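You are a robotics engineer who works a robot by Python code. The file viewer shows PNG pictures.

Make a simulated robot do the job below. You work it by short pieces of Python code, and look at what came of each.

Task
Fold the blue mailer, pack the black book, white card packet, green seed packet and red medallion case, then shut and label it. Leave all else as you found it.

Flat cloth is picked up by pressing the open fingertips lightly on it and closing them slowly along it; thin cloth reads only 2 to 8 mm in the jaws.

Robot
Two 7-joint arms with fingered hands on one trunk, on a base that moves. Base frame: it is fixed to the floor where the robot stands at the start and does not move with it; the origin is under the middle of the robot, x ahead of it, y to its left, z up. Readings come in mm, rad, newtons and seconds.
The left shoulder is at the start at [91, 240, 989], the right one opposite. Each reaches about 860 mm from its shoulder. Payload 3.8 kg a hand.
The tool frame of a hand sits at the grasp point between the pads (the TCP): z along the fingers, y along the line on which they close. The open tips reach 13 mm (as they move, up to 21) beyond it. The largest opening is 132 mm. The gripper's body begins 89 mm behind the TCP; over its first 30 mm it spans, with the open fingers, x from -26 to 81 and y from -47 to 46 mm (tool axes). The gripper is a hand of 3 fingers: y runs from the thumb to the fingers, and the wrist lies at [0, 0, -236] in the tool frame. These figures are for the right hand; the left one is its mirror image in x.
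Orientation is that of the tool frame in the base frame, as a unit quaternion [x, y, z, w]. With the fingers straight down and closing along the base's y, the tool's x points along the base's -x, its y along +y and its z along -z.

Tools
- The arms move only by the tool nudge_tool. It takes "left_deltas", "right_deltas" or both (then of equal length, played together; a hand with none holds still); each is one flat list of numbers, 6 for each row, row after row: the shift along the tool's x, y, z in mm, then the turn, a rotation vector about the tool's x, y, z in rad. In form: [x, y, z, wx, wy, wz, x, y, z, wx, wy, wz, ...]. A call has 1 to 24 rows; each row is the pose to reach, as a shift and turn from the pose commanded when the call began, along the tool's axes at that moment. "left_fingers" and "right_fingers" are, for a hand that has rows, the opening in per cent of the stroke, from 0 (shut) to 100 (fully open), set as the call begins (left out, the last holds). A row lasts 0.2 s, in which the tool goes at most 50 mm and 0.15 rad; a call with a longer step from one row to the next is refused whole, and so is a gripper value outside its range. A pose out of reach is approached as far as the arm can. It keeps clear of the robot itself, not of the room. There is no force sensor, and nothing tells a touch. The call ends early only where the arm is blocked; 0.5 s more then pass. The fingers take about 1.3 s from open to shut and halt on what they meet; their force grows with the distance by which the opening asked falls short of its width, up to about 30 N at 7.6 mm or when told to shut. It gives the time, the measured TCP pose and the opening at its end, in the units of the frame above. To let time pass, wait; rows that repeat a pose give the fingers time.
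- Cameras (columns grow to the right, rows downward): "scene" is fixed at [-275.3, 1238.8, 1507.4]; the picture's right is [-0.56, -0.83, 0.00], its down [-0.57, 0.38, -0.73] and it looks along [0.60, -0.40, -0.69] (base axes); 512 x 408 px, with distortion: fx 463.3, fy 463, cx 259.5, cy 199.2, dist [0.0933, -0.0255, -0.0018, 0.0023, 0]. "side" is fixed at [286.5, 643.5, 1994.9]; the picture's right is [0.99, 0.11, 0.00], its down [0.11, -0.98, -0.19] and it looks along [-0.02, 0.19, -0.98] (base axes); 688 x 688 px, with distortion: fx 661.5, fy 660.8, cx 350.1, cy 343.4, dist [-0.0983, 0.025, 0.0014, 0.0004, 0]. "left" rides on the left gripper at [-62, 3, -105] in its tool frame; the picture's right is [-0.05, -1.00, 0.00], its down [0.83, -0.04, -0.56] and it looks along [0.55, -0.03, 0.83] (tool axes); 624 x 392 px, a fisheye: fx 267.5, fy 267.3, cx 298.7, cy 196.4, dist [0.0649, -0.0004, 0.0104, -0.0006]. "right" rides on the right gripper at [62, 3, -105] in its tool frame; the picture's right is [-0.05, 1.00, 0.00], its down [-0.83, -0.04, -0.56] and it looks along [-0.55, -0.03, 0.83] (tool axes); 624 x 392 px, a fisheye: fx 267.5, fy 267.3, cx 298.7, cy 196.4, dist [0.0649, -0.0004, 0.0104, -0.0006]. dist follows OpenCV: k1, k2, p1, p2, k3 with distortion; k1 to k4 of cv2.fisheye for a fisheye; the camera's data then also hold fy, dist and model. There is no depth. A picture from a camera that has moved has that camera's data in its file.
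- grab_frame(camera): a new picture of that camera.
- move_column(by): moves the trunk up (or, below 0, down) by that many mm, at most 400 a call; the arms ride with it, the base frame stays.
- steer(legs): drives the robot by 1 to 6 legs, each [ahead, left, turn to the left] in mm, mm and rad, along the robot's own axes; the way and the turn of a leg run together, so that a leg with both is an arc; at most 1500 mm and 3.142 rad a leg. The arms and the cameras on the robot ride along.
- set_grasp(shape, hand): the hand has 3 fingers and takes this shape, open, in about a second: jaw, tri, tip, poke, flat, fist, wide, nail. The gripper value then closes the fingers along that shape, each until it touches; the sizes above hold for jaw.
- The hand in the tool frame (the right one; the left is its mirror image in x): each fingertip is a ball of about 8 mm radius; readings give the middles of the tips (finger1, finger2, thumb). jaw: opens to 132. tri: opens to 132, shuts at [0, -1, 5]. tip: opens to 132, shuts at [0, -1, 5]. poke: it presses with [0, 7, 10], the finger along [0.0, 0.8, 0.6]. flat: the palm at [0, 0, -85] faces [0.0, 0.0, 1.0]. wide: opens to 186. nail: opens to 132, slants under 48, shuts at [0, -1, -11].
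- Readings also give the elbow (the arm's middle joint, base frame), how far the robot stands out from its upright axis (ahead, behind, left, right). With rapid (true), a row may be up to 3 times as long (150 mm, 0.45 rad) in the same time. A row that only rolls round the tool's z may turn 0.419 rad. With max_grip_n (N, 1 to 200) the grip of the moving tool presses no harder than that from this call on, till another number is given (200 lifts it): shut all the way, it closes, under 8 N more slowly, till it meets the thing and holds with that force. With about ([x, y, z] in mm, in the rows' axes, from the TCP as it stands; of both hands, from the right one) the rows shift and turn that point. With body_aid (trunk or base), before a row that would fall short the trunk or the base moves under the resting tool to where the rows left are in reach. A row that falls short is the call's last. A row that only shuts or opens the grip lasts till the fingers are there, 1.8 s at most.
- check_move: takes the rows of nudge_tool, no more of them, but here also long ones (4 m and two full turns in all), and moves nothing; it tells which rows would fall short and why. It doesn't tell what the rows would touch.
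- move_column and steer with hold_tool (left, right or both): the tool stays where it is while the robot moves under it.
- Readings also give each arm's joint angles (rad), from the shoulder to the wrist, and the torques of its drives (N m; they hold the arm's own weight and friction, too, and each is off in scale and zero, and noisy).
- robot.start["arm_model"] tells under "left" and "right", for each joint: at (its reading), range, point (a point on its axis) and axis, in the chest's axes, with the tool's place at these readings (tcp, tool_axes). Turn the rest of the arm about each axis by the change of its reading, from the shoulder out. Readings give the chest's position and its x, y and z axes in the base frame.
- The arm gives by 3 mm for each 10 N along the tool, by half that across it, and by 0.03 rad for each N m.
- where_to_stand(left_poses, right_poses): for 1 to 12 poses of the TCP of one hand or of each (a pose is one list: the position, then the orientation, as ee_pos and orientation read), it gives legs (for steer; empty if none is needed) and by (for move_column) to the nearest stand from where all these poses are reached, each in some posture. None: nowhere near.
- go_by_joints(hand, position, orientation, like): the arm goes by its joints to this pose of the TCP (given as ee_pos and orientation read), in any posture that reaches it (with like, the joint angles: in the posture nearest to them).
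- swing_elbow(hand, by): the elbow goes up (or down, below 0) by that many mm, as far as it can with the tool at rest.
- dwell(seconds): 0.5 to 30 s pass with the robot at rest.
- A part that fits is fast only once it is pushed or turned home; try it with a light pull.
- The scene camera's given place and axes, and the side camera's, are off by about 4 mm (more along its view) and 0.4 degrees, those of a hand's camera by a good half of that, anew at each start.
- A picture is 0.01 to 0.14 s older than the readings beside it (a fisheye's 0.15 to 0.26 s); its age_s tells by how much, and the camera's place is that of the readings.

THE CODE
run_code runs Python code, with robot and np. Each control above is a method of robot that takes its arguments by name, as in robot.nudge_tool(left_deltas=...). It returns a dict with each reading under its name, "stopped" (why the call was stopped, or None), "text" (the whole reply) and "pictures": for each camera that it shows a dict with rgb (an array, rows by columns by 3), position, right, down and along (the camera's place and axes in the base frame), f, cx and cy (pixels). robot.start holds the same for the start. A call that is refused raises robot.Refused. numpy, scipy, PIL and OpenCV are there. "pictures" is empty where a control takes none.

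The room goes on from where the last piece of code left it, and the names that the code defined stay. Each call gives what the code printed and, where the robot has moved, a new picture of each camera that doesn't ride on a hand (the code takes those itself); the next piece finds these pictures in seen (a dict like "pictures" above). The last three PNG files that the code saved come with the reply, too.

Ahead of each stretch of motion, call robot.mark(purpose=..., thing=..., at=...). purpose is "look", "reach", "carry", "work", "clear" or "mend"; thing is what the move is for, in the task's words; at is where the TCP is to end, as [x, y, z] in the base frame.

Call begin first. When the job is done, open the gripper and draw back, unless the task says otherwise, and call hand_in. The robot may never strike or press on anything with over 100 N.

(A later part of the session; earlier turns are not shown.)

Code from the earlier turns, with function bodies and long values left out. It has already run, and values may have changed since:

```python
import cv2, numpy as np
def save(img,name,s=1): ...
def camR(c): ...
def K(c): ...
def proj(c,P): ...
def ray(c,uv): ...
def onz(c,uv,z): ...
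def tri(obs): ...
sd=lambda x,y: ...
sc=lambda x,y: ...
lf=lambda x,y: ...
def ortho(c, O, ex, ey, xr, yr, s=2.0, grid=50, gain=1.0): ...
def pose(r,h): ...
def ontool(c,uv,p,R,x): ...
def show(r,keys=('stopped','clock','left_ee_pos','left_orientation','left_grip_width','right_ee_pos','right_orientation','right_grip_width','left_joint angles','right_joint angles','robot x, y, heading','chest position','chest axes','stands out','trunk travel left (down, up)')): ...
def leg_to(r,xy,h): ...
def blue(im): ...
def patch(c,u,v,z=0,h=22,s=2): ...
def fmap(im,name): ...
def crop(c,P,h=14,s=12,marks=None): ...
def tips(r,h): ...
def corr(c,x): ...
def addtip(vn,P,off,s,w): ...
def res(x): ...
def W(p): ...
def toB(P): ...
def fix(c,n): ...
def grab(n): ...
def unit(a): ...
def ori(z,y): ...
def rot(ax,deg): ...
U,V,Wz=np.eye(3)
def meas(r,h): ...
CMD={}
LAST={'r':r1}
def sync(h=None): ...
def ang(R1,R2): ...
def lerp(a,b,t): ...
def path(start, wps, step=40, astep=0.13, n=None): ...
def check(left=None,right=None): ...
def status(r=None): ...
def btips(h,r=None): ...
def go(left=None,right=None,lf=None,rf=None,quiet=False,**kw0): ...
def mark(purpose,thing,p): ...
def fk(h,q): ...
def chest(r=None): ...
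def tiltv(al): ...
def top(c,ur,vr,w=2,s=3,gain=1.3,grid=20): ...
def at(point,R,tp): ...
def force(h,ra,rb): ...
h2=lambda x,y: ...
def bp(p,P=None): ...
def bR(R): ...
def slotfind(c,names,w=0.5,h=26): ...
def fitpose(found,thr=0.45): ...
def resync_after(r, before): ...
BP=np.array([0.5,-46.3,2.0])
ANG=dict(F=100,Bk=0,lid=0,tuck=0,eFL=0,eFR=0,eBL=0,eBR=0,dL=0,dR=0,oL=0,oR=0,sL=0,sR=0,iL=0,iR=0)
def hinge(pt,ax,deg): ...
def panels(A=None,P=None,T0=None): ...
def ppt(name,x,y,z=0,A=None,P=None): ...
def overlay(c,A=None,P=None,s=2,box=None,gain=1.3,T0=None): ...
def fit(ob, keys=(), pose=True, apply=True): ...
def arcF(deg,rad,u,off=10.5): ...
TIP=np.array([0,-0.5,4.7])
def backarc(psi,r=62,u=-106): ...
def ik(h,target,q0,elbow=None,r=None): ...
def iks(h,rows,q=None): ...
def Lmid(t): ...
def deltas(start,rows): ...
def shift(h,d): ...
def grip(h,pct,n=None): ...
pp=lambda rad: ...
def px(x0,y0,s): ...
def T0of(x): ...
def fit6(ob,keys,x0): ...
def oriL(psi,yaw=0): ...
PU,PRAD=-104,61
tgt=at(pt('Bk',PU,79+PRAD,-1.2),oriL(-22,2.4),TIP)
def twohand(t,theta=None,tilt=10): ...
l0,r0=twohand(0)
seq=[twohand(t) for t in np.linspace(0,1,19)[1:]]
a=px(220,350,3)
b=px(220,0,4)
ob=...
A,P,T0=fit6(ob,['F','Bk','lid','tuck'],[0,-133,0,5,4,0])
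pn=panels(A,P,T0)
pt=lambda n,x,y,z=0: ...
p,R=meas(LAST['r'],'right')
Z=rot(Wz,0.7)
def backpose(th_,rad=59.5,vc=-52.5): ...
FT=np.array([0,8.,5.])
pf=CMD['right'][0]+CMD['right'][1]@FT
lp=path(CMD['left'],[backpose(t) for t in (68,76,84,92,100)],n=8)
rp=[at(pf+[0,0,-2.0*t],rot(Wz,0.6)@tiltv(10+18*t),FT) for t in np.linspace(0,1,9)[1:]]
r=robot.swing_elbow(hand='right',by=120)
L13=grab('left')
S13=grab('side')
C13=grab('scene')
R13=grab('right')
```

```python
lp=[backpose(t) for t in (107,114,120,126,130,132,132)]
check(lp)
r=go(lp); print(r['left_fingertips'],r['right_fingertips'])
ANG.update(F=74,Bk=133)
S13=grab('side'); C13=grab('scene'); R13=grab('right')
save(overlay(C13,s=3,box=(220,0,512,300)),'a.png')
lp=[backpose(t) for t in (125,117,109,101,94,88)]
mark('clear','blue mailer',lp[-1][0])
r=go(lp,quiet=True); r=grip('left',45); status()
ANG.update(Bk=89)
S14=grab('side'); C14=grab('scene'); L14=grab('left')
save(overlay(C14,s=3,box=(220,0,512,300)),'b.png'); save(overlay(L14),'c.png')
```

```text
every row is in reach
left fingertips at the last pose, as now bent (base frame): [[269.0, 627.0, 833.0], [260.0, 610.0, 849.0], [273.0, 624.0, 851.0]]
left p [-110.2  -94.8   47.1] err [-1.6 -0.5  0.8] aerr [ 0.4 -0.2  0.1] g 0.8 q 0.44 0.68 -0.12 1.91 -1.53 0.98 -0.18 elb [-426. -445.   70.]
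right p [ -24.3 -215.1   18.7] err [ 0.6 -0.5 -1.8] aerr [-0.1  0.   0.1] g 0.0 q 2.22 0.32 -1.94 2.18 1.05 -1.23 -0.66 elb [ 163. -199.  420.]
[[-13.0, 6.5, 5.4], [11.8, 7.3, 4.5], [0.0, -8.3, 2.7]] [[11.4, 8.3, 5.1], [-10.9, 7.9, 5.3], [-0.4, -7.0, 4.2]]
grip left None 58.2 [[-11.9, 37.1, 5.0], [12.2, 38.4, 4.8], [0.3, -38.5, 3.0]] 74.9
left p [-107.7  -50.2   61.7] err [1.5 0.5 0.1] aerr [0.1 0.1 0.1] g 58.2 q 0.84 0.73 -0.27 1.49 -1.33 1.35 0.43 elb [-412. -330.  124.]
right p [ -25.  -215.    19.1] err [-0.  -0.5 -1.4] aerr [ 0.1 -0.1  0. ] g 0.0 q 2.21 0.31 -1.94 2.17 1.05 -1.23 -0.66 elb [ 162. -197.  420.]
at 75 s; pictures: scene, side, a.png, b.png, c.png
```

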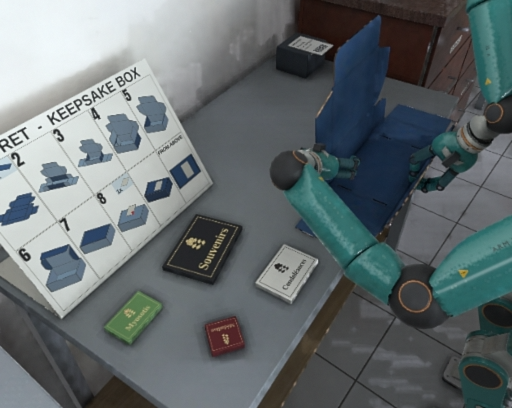

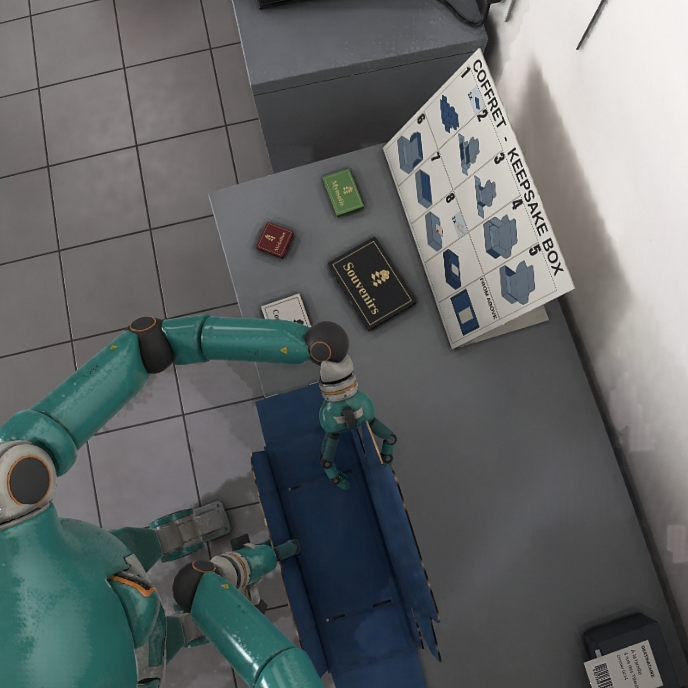

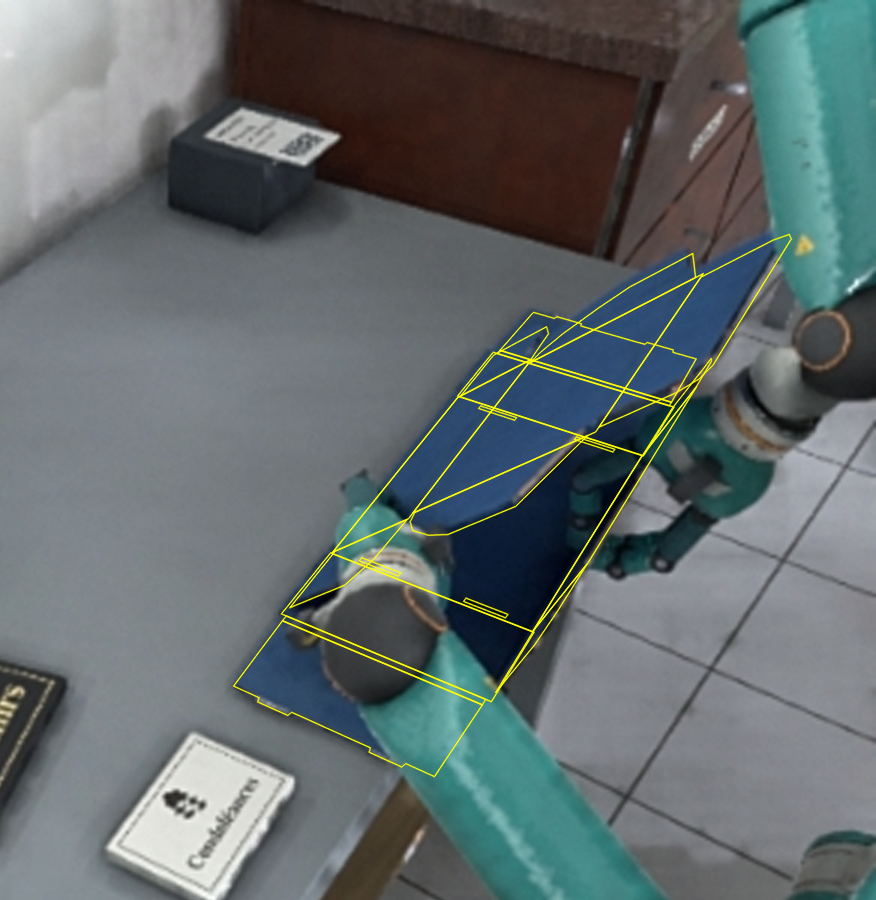

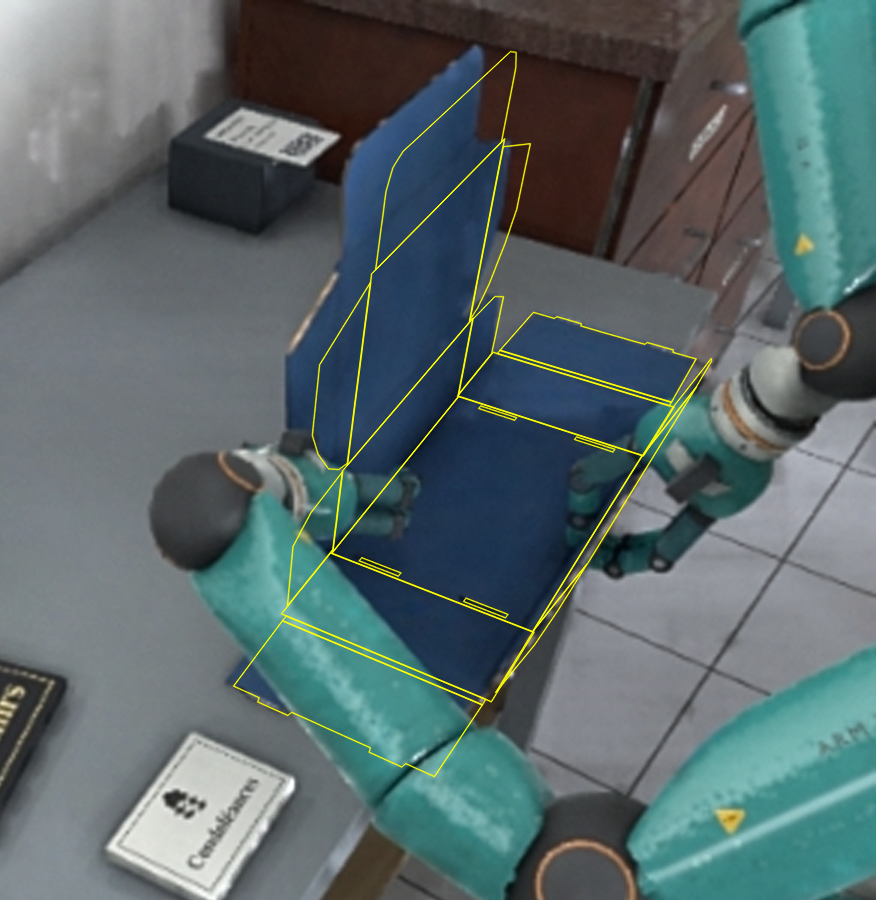

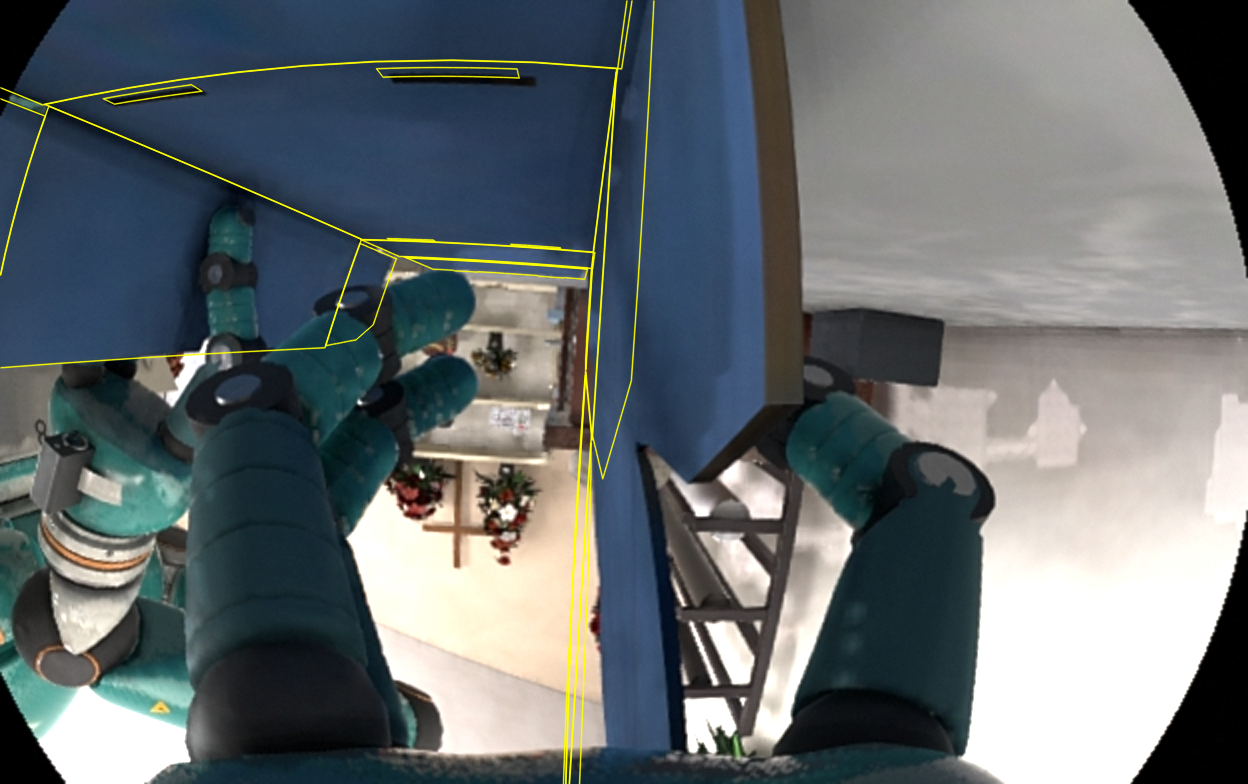

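```python
b=px(220,0,3)
ob=[(L14,h2(535,81),'base',-116.4,57.7),(L14,h2(385,77),'base',-116.4,25.7),(L14,h2(203,94),'base',-116.4,-25.7),(L14,h2(106,103),'base',-116.4,-57.7),(L14,h2(638,445),'Bk',-120.5,156),(L14,h2(690,481),'eBL',-170,152),(L14,h2(765,405),'eBL',-195,139),
(C14,b(477,46),'tuck',97,382),(C14,b(353,152),'tuck',-97,382),(C14,b(287,355),'dL',-181,226),(C14,b(334,272),'lid',-113,312),(C14,b(226,680),'iL',-284,74)]
fit(ob,['Bk','lid','eBL','dL'])
save(overlay(S14,s=3,box=(220,350,580,688)),'a.png')
```

```text
pose [  -2.1 -130.2   -0.1] {'Bk': 87.8, 'lid': -5.4, 'eBL': -3.4, 'dL': -116.0} res mm [-1.  -2.3  1.  -2.  -1.  -3.4  0.8 -2.4 -4.7 -1.6 -1.6  0.3  1.2 -1.  -0.7 -1.1 -1.7 -0.2 -3.2 -7.7  3.6 -3.9 -0.2  2.4]
at 75 s; pictures: a.png
```

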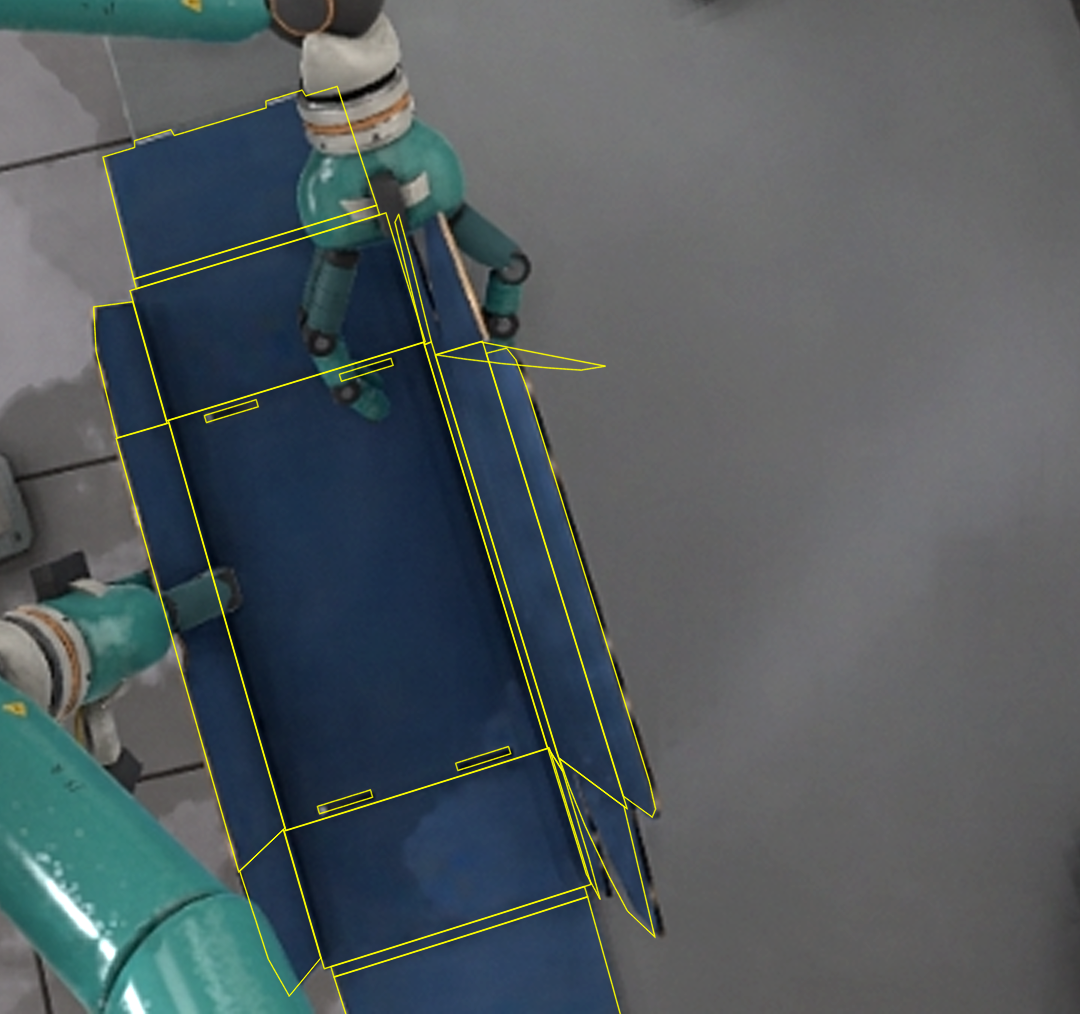

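```python
ANG.update(dL=0,eBL=0,lid=0,Bk=84)
ob=[(L14,h2(535,81),'base',-116.4,57.7),(L14,h2(385,77),'base',-116.4,25.7),(L14,h2(203,94),'base',-116.4,-25.7),(L14,h2(106,103),'base',-116.4,-57.7),(L14,h2(638,445),'Bk',-120.5,156),(L14,h2(690,481),'eBL',-170,152),(L14,h2(765,405),'eBL',-195,139),
(C14,b(477,46),'tuck',97,382),(C14,b(353,152),'tuck',-97,382),(C14,b(226,680),'iL',-284,74),
(S14,a(483,759),'base',116.4,41.7),(S14,a(345,802),'base',116.4,-41.7),(S14,a(609,896),'eBR',195,139,-1),(S14,a(659,936),'dR',181,281,-1),(S14,a(441,214),'dL',-181,281,-1),(S14,a(103,157),'iL',-284,-74)]
A,P,T0=fit6(ob,['Bk','lid','eBL'],[-2,-130,0,0,0,0])
save(overlay(L14,A,P,T0=T0),'a.png')
```

```text
[  -1.7 -130.    -0.2    0.9   -1.     0.4] {'Bk': 85.0, 'lid': -0.2, 'eBL': 0.5} res [-0.7 -1.4  1.3 -0.6 -0.9 -0.8  0.8  1.   0.5 -1.5 -0.1  0.6  0.1 -0.3  0.6 -1.1 -0.3 -1.7 -0.3  0.8 -0.  -0.3 -0.2  0.1 -0.5  0.3  1.2  0.7 -1.2 -0.2 -0.4
 -0.6  0.  -0.   0. ]
at 75 s; pictures: a.png
```

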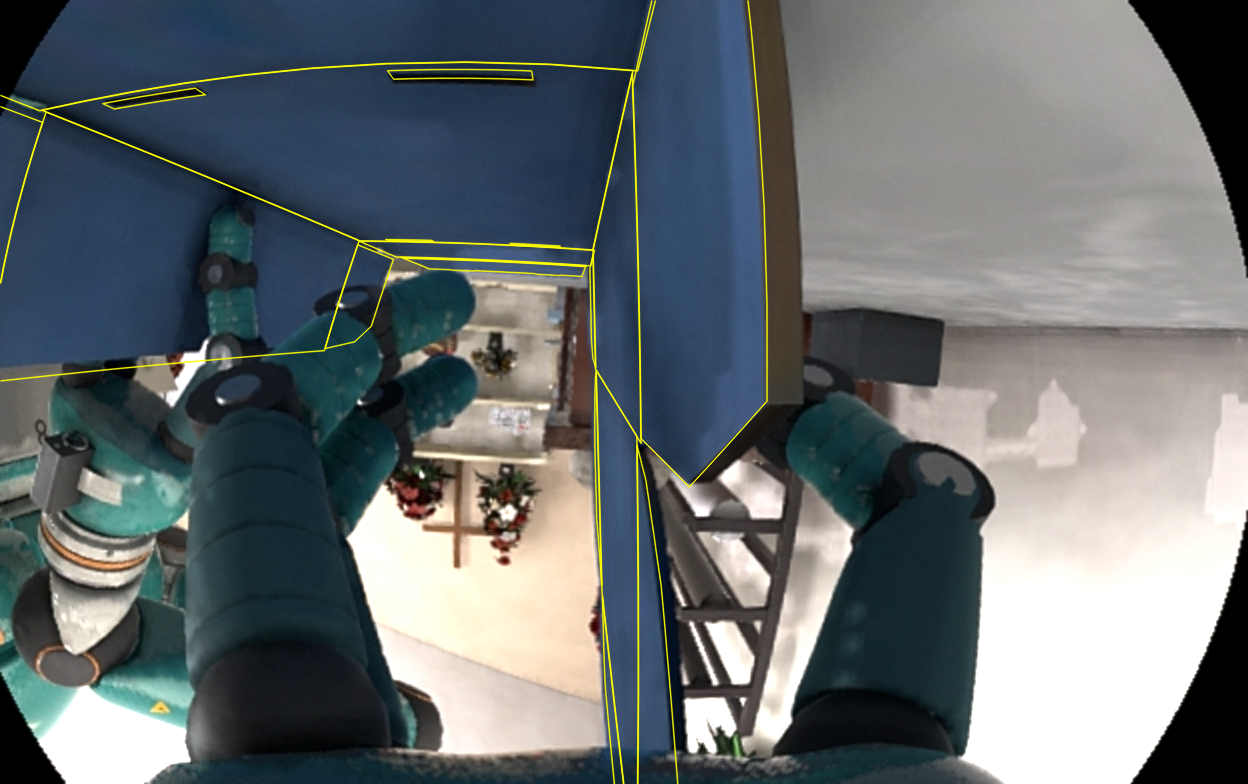

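```python
BP[:]=[-1.5,-130.5,0]; ANG.update(Bk=85,lid=0,eBL=0)
mark('work','blue mailer',backpose(138)[0])
shift('left',(0,0,0.5))
go([backpose(88)],lf=8,quiet=True); r=grip('left',0,18)
lp=[backpose(t) for t in (96,104,112,120,127,132,136,138,138)]
r=go(lp); C13=grab('scene')
lp=[backpose(t) for t in (131,123,115,107,100,95,91)]
r=go(lp,quiet=True); r=grip('left',45); status()
ANG.update(Bk=138); save(overlay(C13,s=3,box=(220,0,512,300)),'a.png')
ANG.update(Bk=90)
S14=grab('side'); C14=grab('scene'); L14=grab('left')
save(overlay(C14,s=3,box=(220,0,512,300)),'b.png'); save(overlay(S14,s=3,box=(220,350,580,688)),'c.png')
```

```text
grip left None 7.9 [[-11.6, 7.7, 3.0], [12.8, 7.8, 3.3], [0.9, -6.8, 1.8]] 77.3
left p [-109.9  -98.8   42.4] err [-1.3  0.2  0.6] aerr [0.4 0.2 0.3] g 6.6 q 0.39 0.65 -0.12 1.92 -1.54 0.94 -0.30 elb [-418. -459.   63.]
right p [ -23.7 -216.8   20.3] err [ 1.2 -2.2 -0.2] aerr [-0.1 -0.   0.1] g 0.0 q 2.21 0.31 -1.94 2.18 1.05 -1.23 -0.66 elb [ 162. -197.  421.]
grip left None 58.4 [[-11.6, 37.0, 6.3], [12.0, 37.0, 5.0], [0.0, -39.4, 3.9]] 82.7
left p [-108.5  -56.2   60.3] err [ 0.6 -2.3 -1.4] aerr [ 0.1 -0.1  0.3] g 58.4 q 0.81 0.75 -0.27 1.54 -1.34 1.31 0.40 elb [-412. -341.  125.]
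right p [ -25.4 -215.1   18.2] err [-0.5 -0.5 -2.3] aerr [0.2 0.  0.2] g 0.0 q 2.21 0.31 -1.94 2.17 1.05 -1.23 -0.66 elb [ 160. -201.  420.]
at 83 s; pictures: scene, side, a.png, b.png, c.png
```

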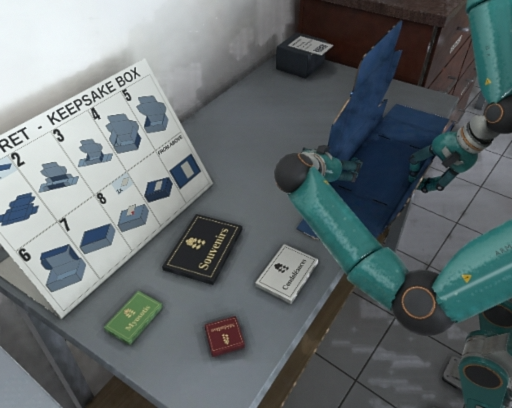

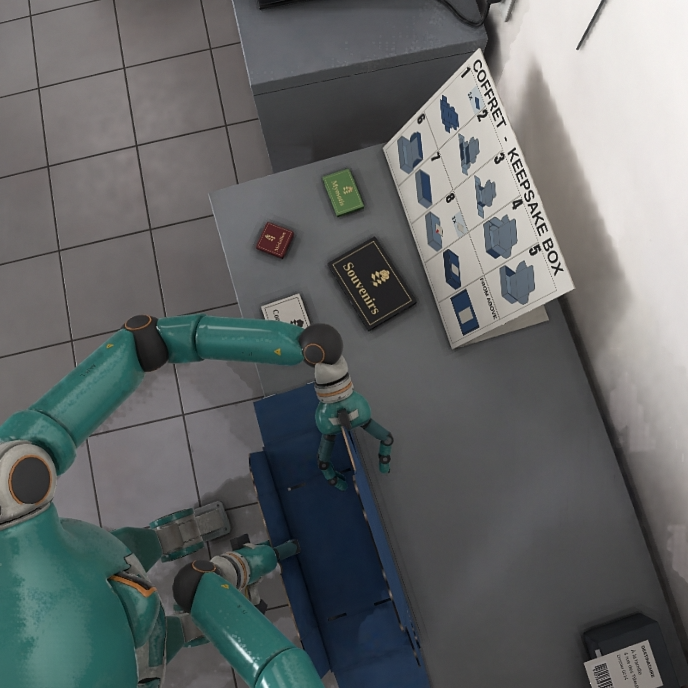

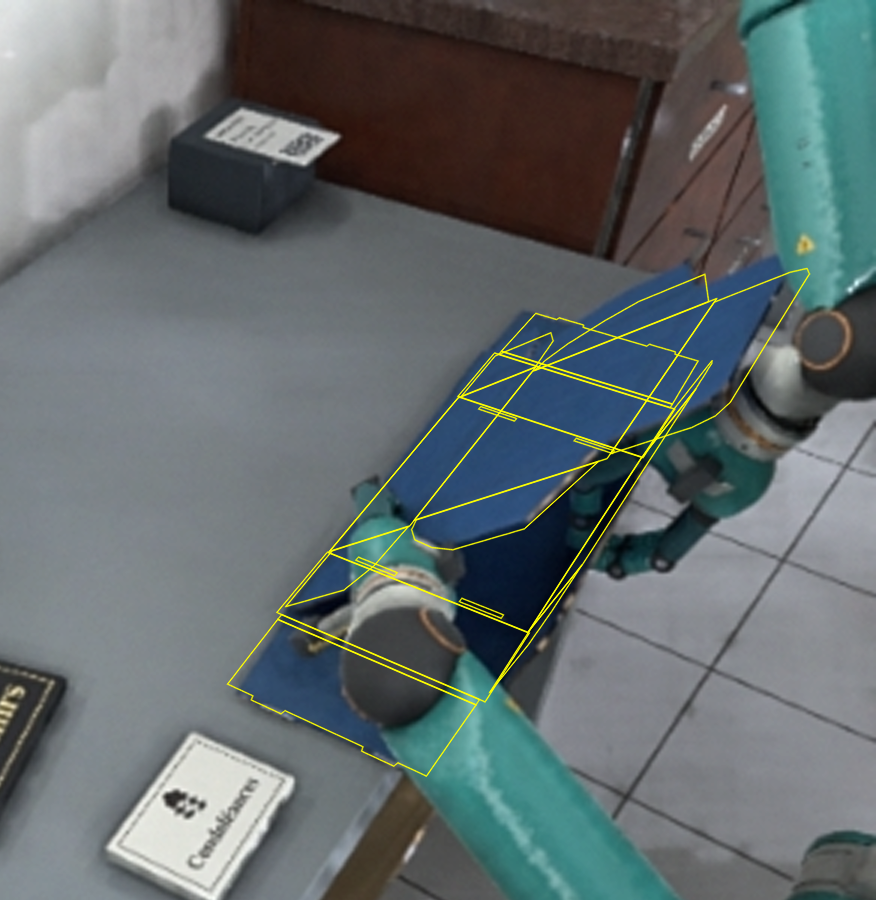

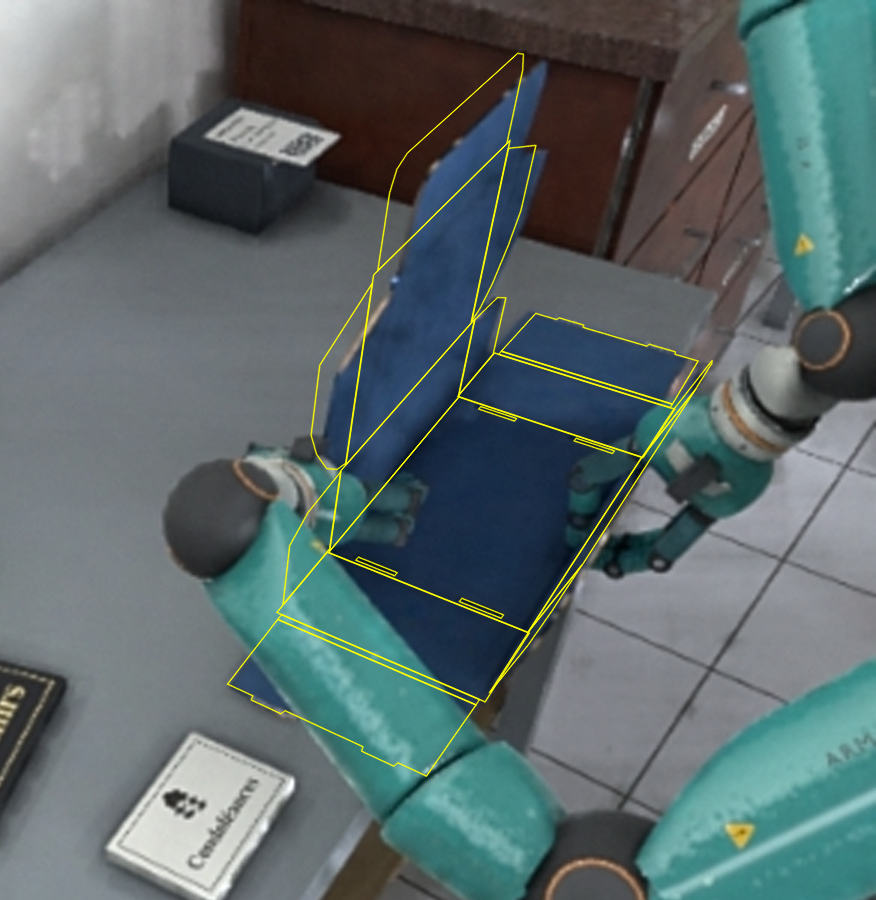

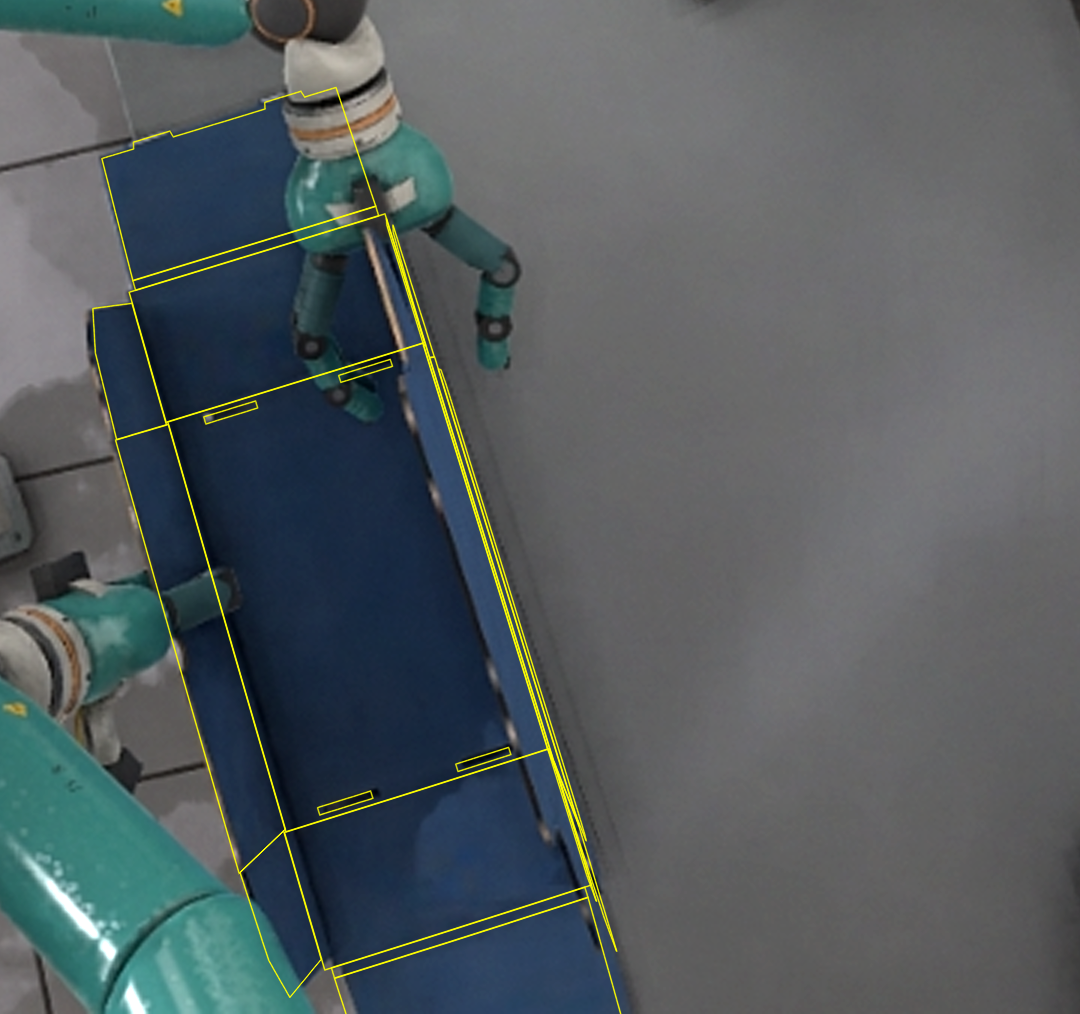

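```python
ANG.update(Bk=92.5,lid=1.5)
BP[:]=[-1.0,-142.5,0.2]
THB=np.array([0,-38.5,4.]); FNG=np.array([0,37.3,5.])
def earpt(s,fb,e,rad=55,w=45,off=10.5):
    # s: -1 left, +1 right; fb: +1 back, -1 front
    a=np.radians(e); return bp([s*(120.5+rad*np.cos(a)+off*np.sin(a)),fb*(79-rad*np.sin(a)+off*np.cos(a)),w])
def sideL(dl=33): return bR(ori(U-Wz*np.tan(np.radians(dl)),-V))
SLo=sideL()
start=at(earpt(-1,1,-8),SLo,THB)
lp=path(CMD['left'],[(CMD['left'][0]+[-45,-12,8],SLo),start],n=5)
rp=path(CMD['right'],[(CMD['right'][0]+[0,-12,0],CMD['right'][1])],n=5)
arc=[at(earpt(-1,1,e),SLo,THB) for e in (10,30,50,70,90,108,124,135,141,141)]
back=[at(earpt(-1,1,e),SLo,THB) for e in (122,100,80)]
check(lp+arc+back,rp+[rp[-1]]*13)
mark('work','blue mailer',arc[-1][0])
r=go(lp+arc,rp); La=grab('left')
mark('clear','blue mailer',back[-1][0])
r=go(back); Lb=grab('left'); Sb=grab('side')
ANG['eBL']=141; save(overlay(La),'a.png'); ANG['eBL']=95; save(overlay(Lb),'b.png'); save(overlay(Sb,s=3,box=(220,350,580,688)),'c.png')
```

```text
every row is in reach
left fingertips at the last pose, as now bent (base frame): [[162.0, 620.0, 834.0], [166.0, 609.0, 855.0], [233.0, 646.0, 845.0]]
right fingertips at the last pose, as now bent (base frame): [[178.0, 484.0, 813.0], [168.0, 506.0, 813.0], [185.0, 500.0, 821.0]]
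left p [ -89.5 -148.4   45.3] err [-0.8 -3.3 -1.9] aerr [ 0.3 -0.2  0.2] g 57.8 q 0.60 0.81 -0.29 1.93 -1.48 1.22 0.61 elb [-443. -395.  111.]
right p [ -25.7 -225.    20.1] err [-0.8  1.5 -0.4] aerr [ 0.1 -0.   0. ] g 0.0 q 2.21 0.29 -1.94 2.20 1.04 -1.25 -0.62 elb [ 157. -194.  420.]
left p [-145.  -156.6   47.7] err [-0.3 -1.7  0.5] aerr [ 0.3 -0.3  0. ] g 59.0 q 0.51 0.90 -0.18 1.91 -1.35 1.27 0.49 elb [-469. -426.  126.]
right p [ -25.9 -225.4   20.1] err [-1.   1.2 -0.4] aerr [-0.1  0.   0.1] g 0.0 q 2.21 0.29 -1.94 2.20 1.04 -1.25 -0.62 elb [ 157. -194.  420.]
at 87 s; pictures: scene, side, a.png, b.png, c.png
```

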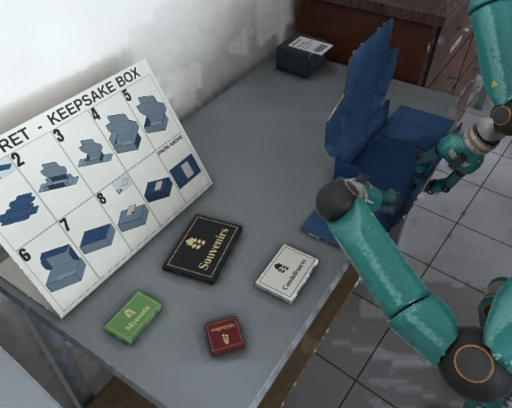

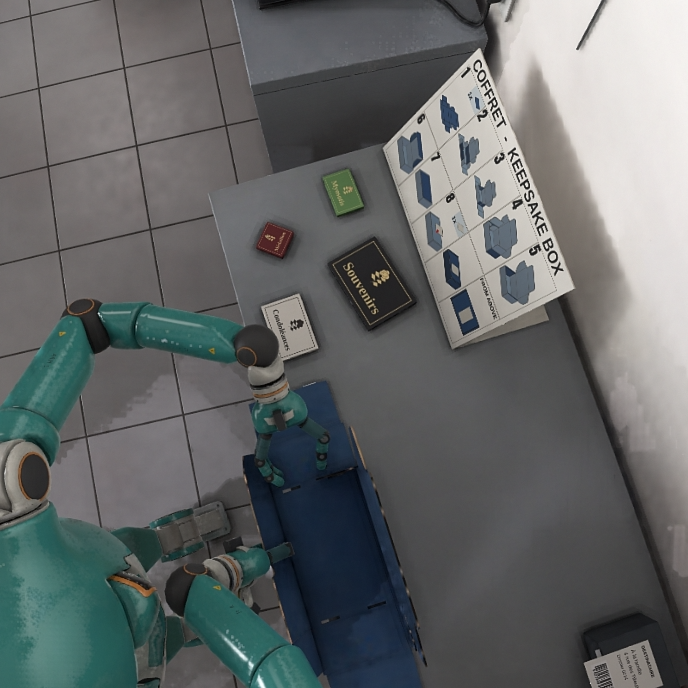

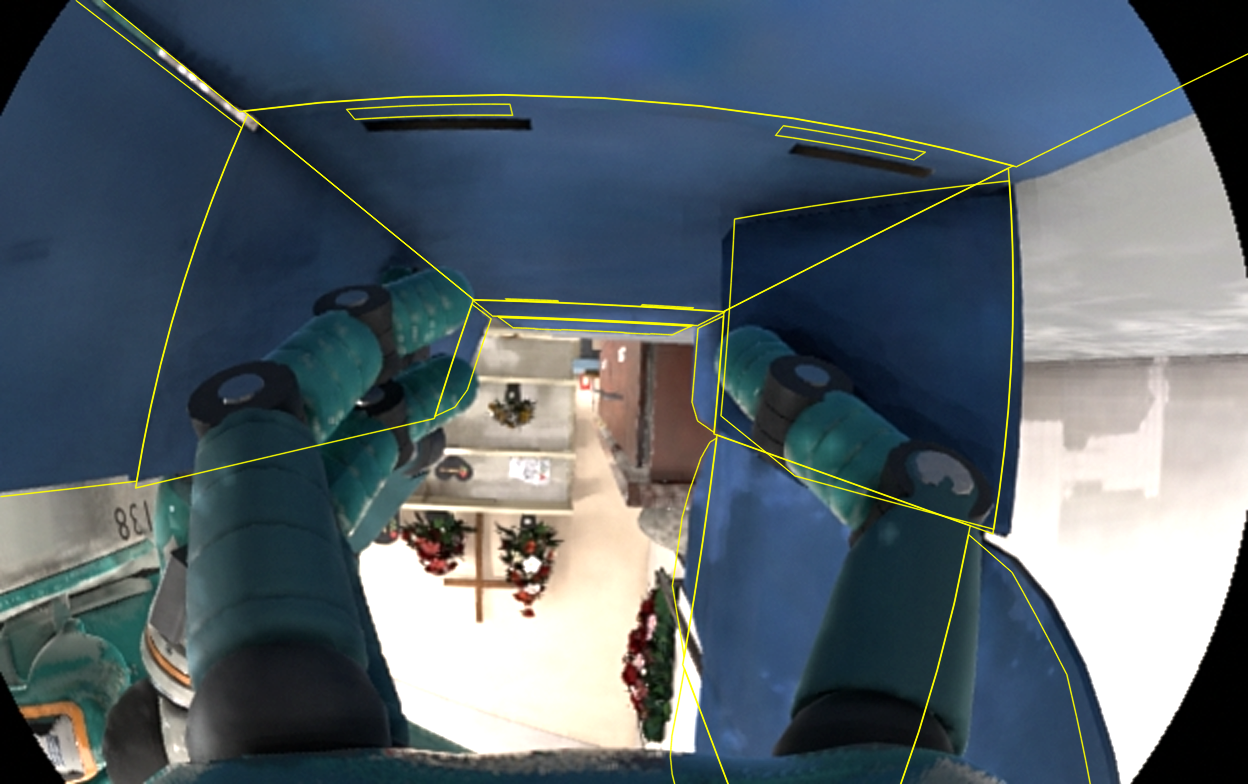

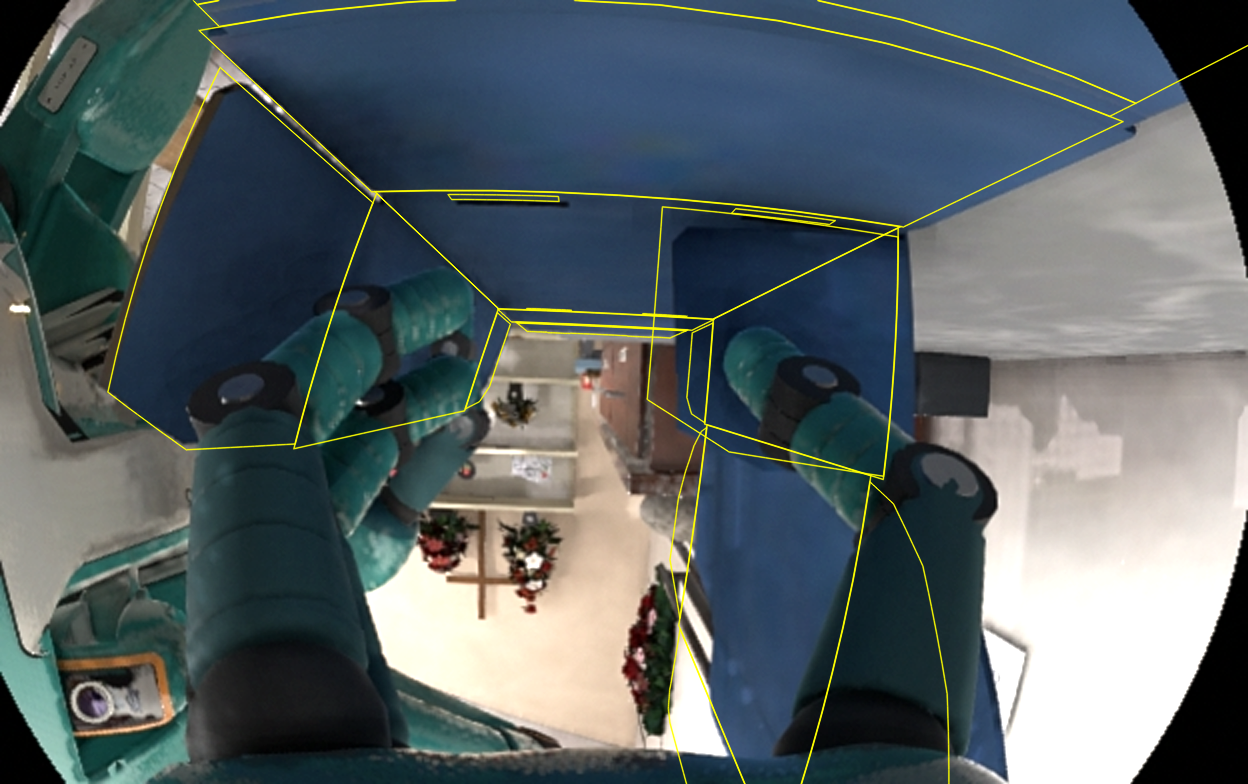

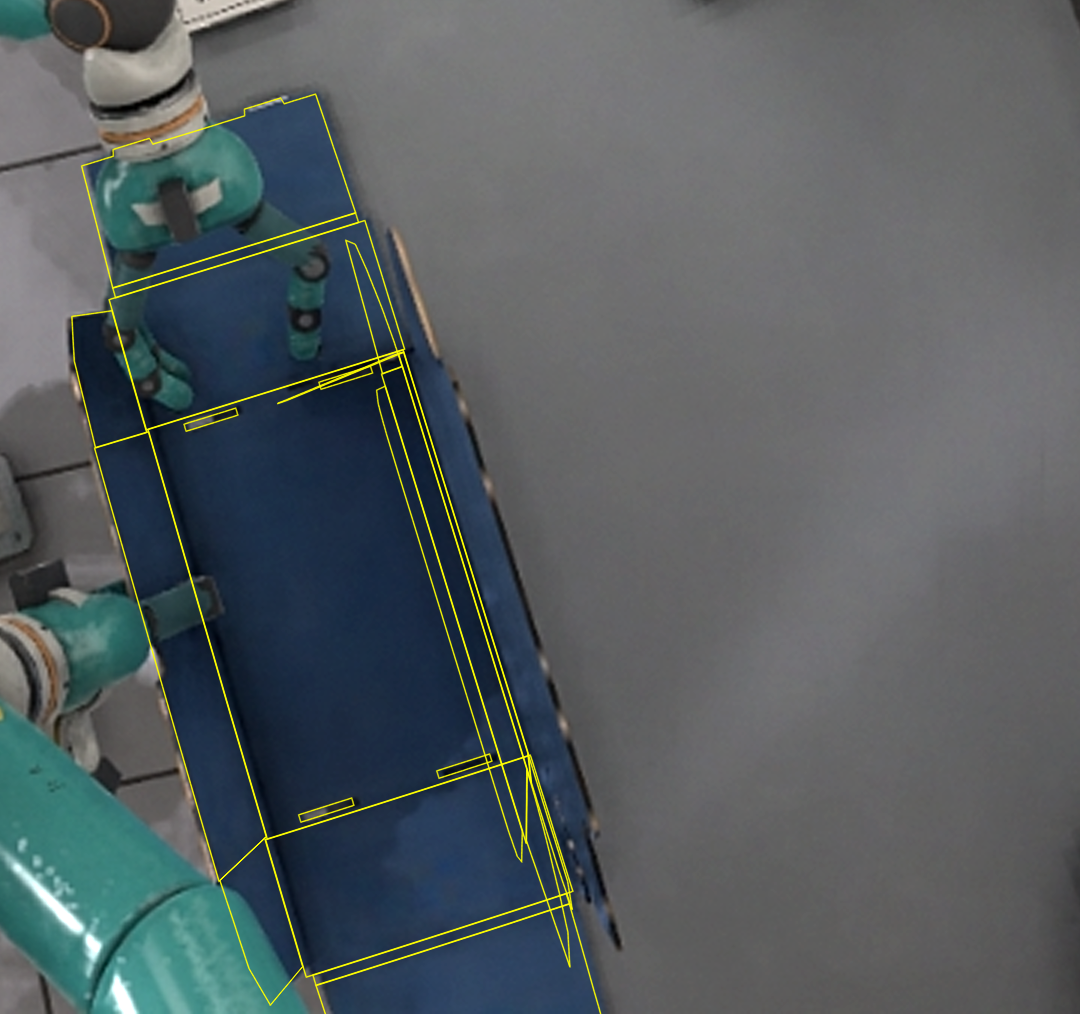

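```python
ANG.update(eBL=97,Bk=86,lid=0,F=78); BP[:]=[-0.5,-141,0.2]
shift('left',(0,-1.5,0)); shift('right',(-0.5,0,-1))
PINR=lambda t=7: bR(rot(U,t)@ori([0,0,-1],[-1,0,0]))
def frontpose(F,rad=59.5):
    a=np.radians(F); p=bp([-104,-79-rad*np.cos(a)-1.2*np.sin(a),rad*np.sin(a)-1.2*np.cos(a)])
    psi=180-F; b_=np.radians(psi); er=np.array([0,np.cos(b_),np.sin(b_)]); n=np.array([0,np.sin(b_),-np.cos(b_)])
    return at(p,bR(ori(U-er*np.tan(np.radians(30)),-n)),TIP)
pin=bp([52,10,0])
r=grip('right',42)
pr0,Rr0=CMD['right']; 
rp=path(CMD['right'],[(pr0+[8,-22,88],bR(tiltv(20))),(pin+[-25,-45,120],lerp((0,bR(tiltv(15))),(0,PINR()),0.55)[1]),(pin+[0,-8,75],PINR()),(pin+[0,0,24],PINR())],step=40,astep=0.14)
rp+=[(pin+[0,0,w],PINR()) for w in (16,12,9)]
fp=frontpose(78)
lp=path(CMD['left'],[((-210,-158,92),SLo),((-218,-195,104),lerp((0,SLo),fp,0.5)[1] if False else SLo),(fp[0]+[-108,-12,50],fp[1]),fp],n=len(rp))
print(len(rp)); check(lp,rp)
mark('reach','blue mailer',fp[0])
r=go(lp,rp); rpin=r; print(btips('right'),r['right_joint torques'])
La=grab('left'); Sa=grab('side'); Ra=grab('right')
save(overlay(La),'a.png'); save(overlay(Ra),'b.png'); save(overlay(Sa,s=3,box=(220,350,580,688)),'c.png')
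```

```text
grip right None 54.5 [[12.3, 36.3, 5.6], [-12.5, 34.8, 5.4], [0.1, -37.4, 4.2]] 88.9
18
every row is in reach
left fingertips at the last pose, as now bent (base frame): [[107.0, 556.0, 839.0], [108.0, 544.0, 860.0], [175.0, 581.0, 866.0]]
right fingertips at the last pose, as now bent (base frame): [[271.0, 492.0, 803.0], [293.0, 501.0, 807.0], [311.0, 430.0, 807.0]]
left p [-106.3 -234.9   57.3] err [ 2.   0.  -2.8] aerr [0.2 0.1 0.1] g 58.9 q 0.24 0.84 -0.10 2.28 -1.53 1.12 0.47 elb [-470. -501.  100.]
right p [  48.3 -130.    16.1] err [-3.1  0.8  7.1] aerr [-0.1  0.7  0.1] g 55.2 q 2.05 0.73 -1.88 1.92 1.49 -1.00 0.05 elb [ 303. -192.  407.]
[[  14.7 -141.    10.3]
 [  12.8 -117.6   12.8]
 [  85.7 -129.4   11.5]] [9.66, 2.18, 2.01, -0.21, 0.16, 0.09, -0.08]
at 94 s; pictures: scene, side, a.png, b.png, c.png
```

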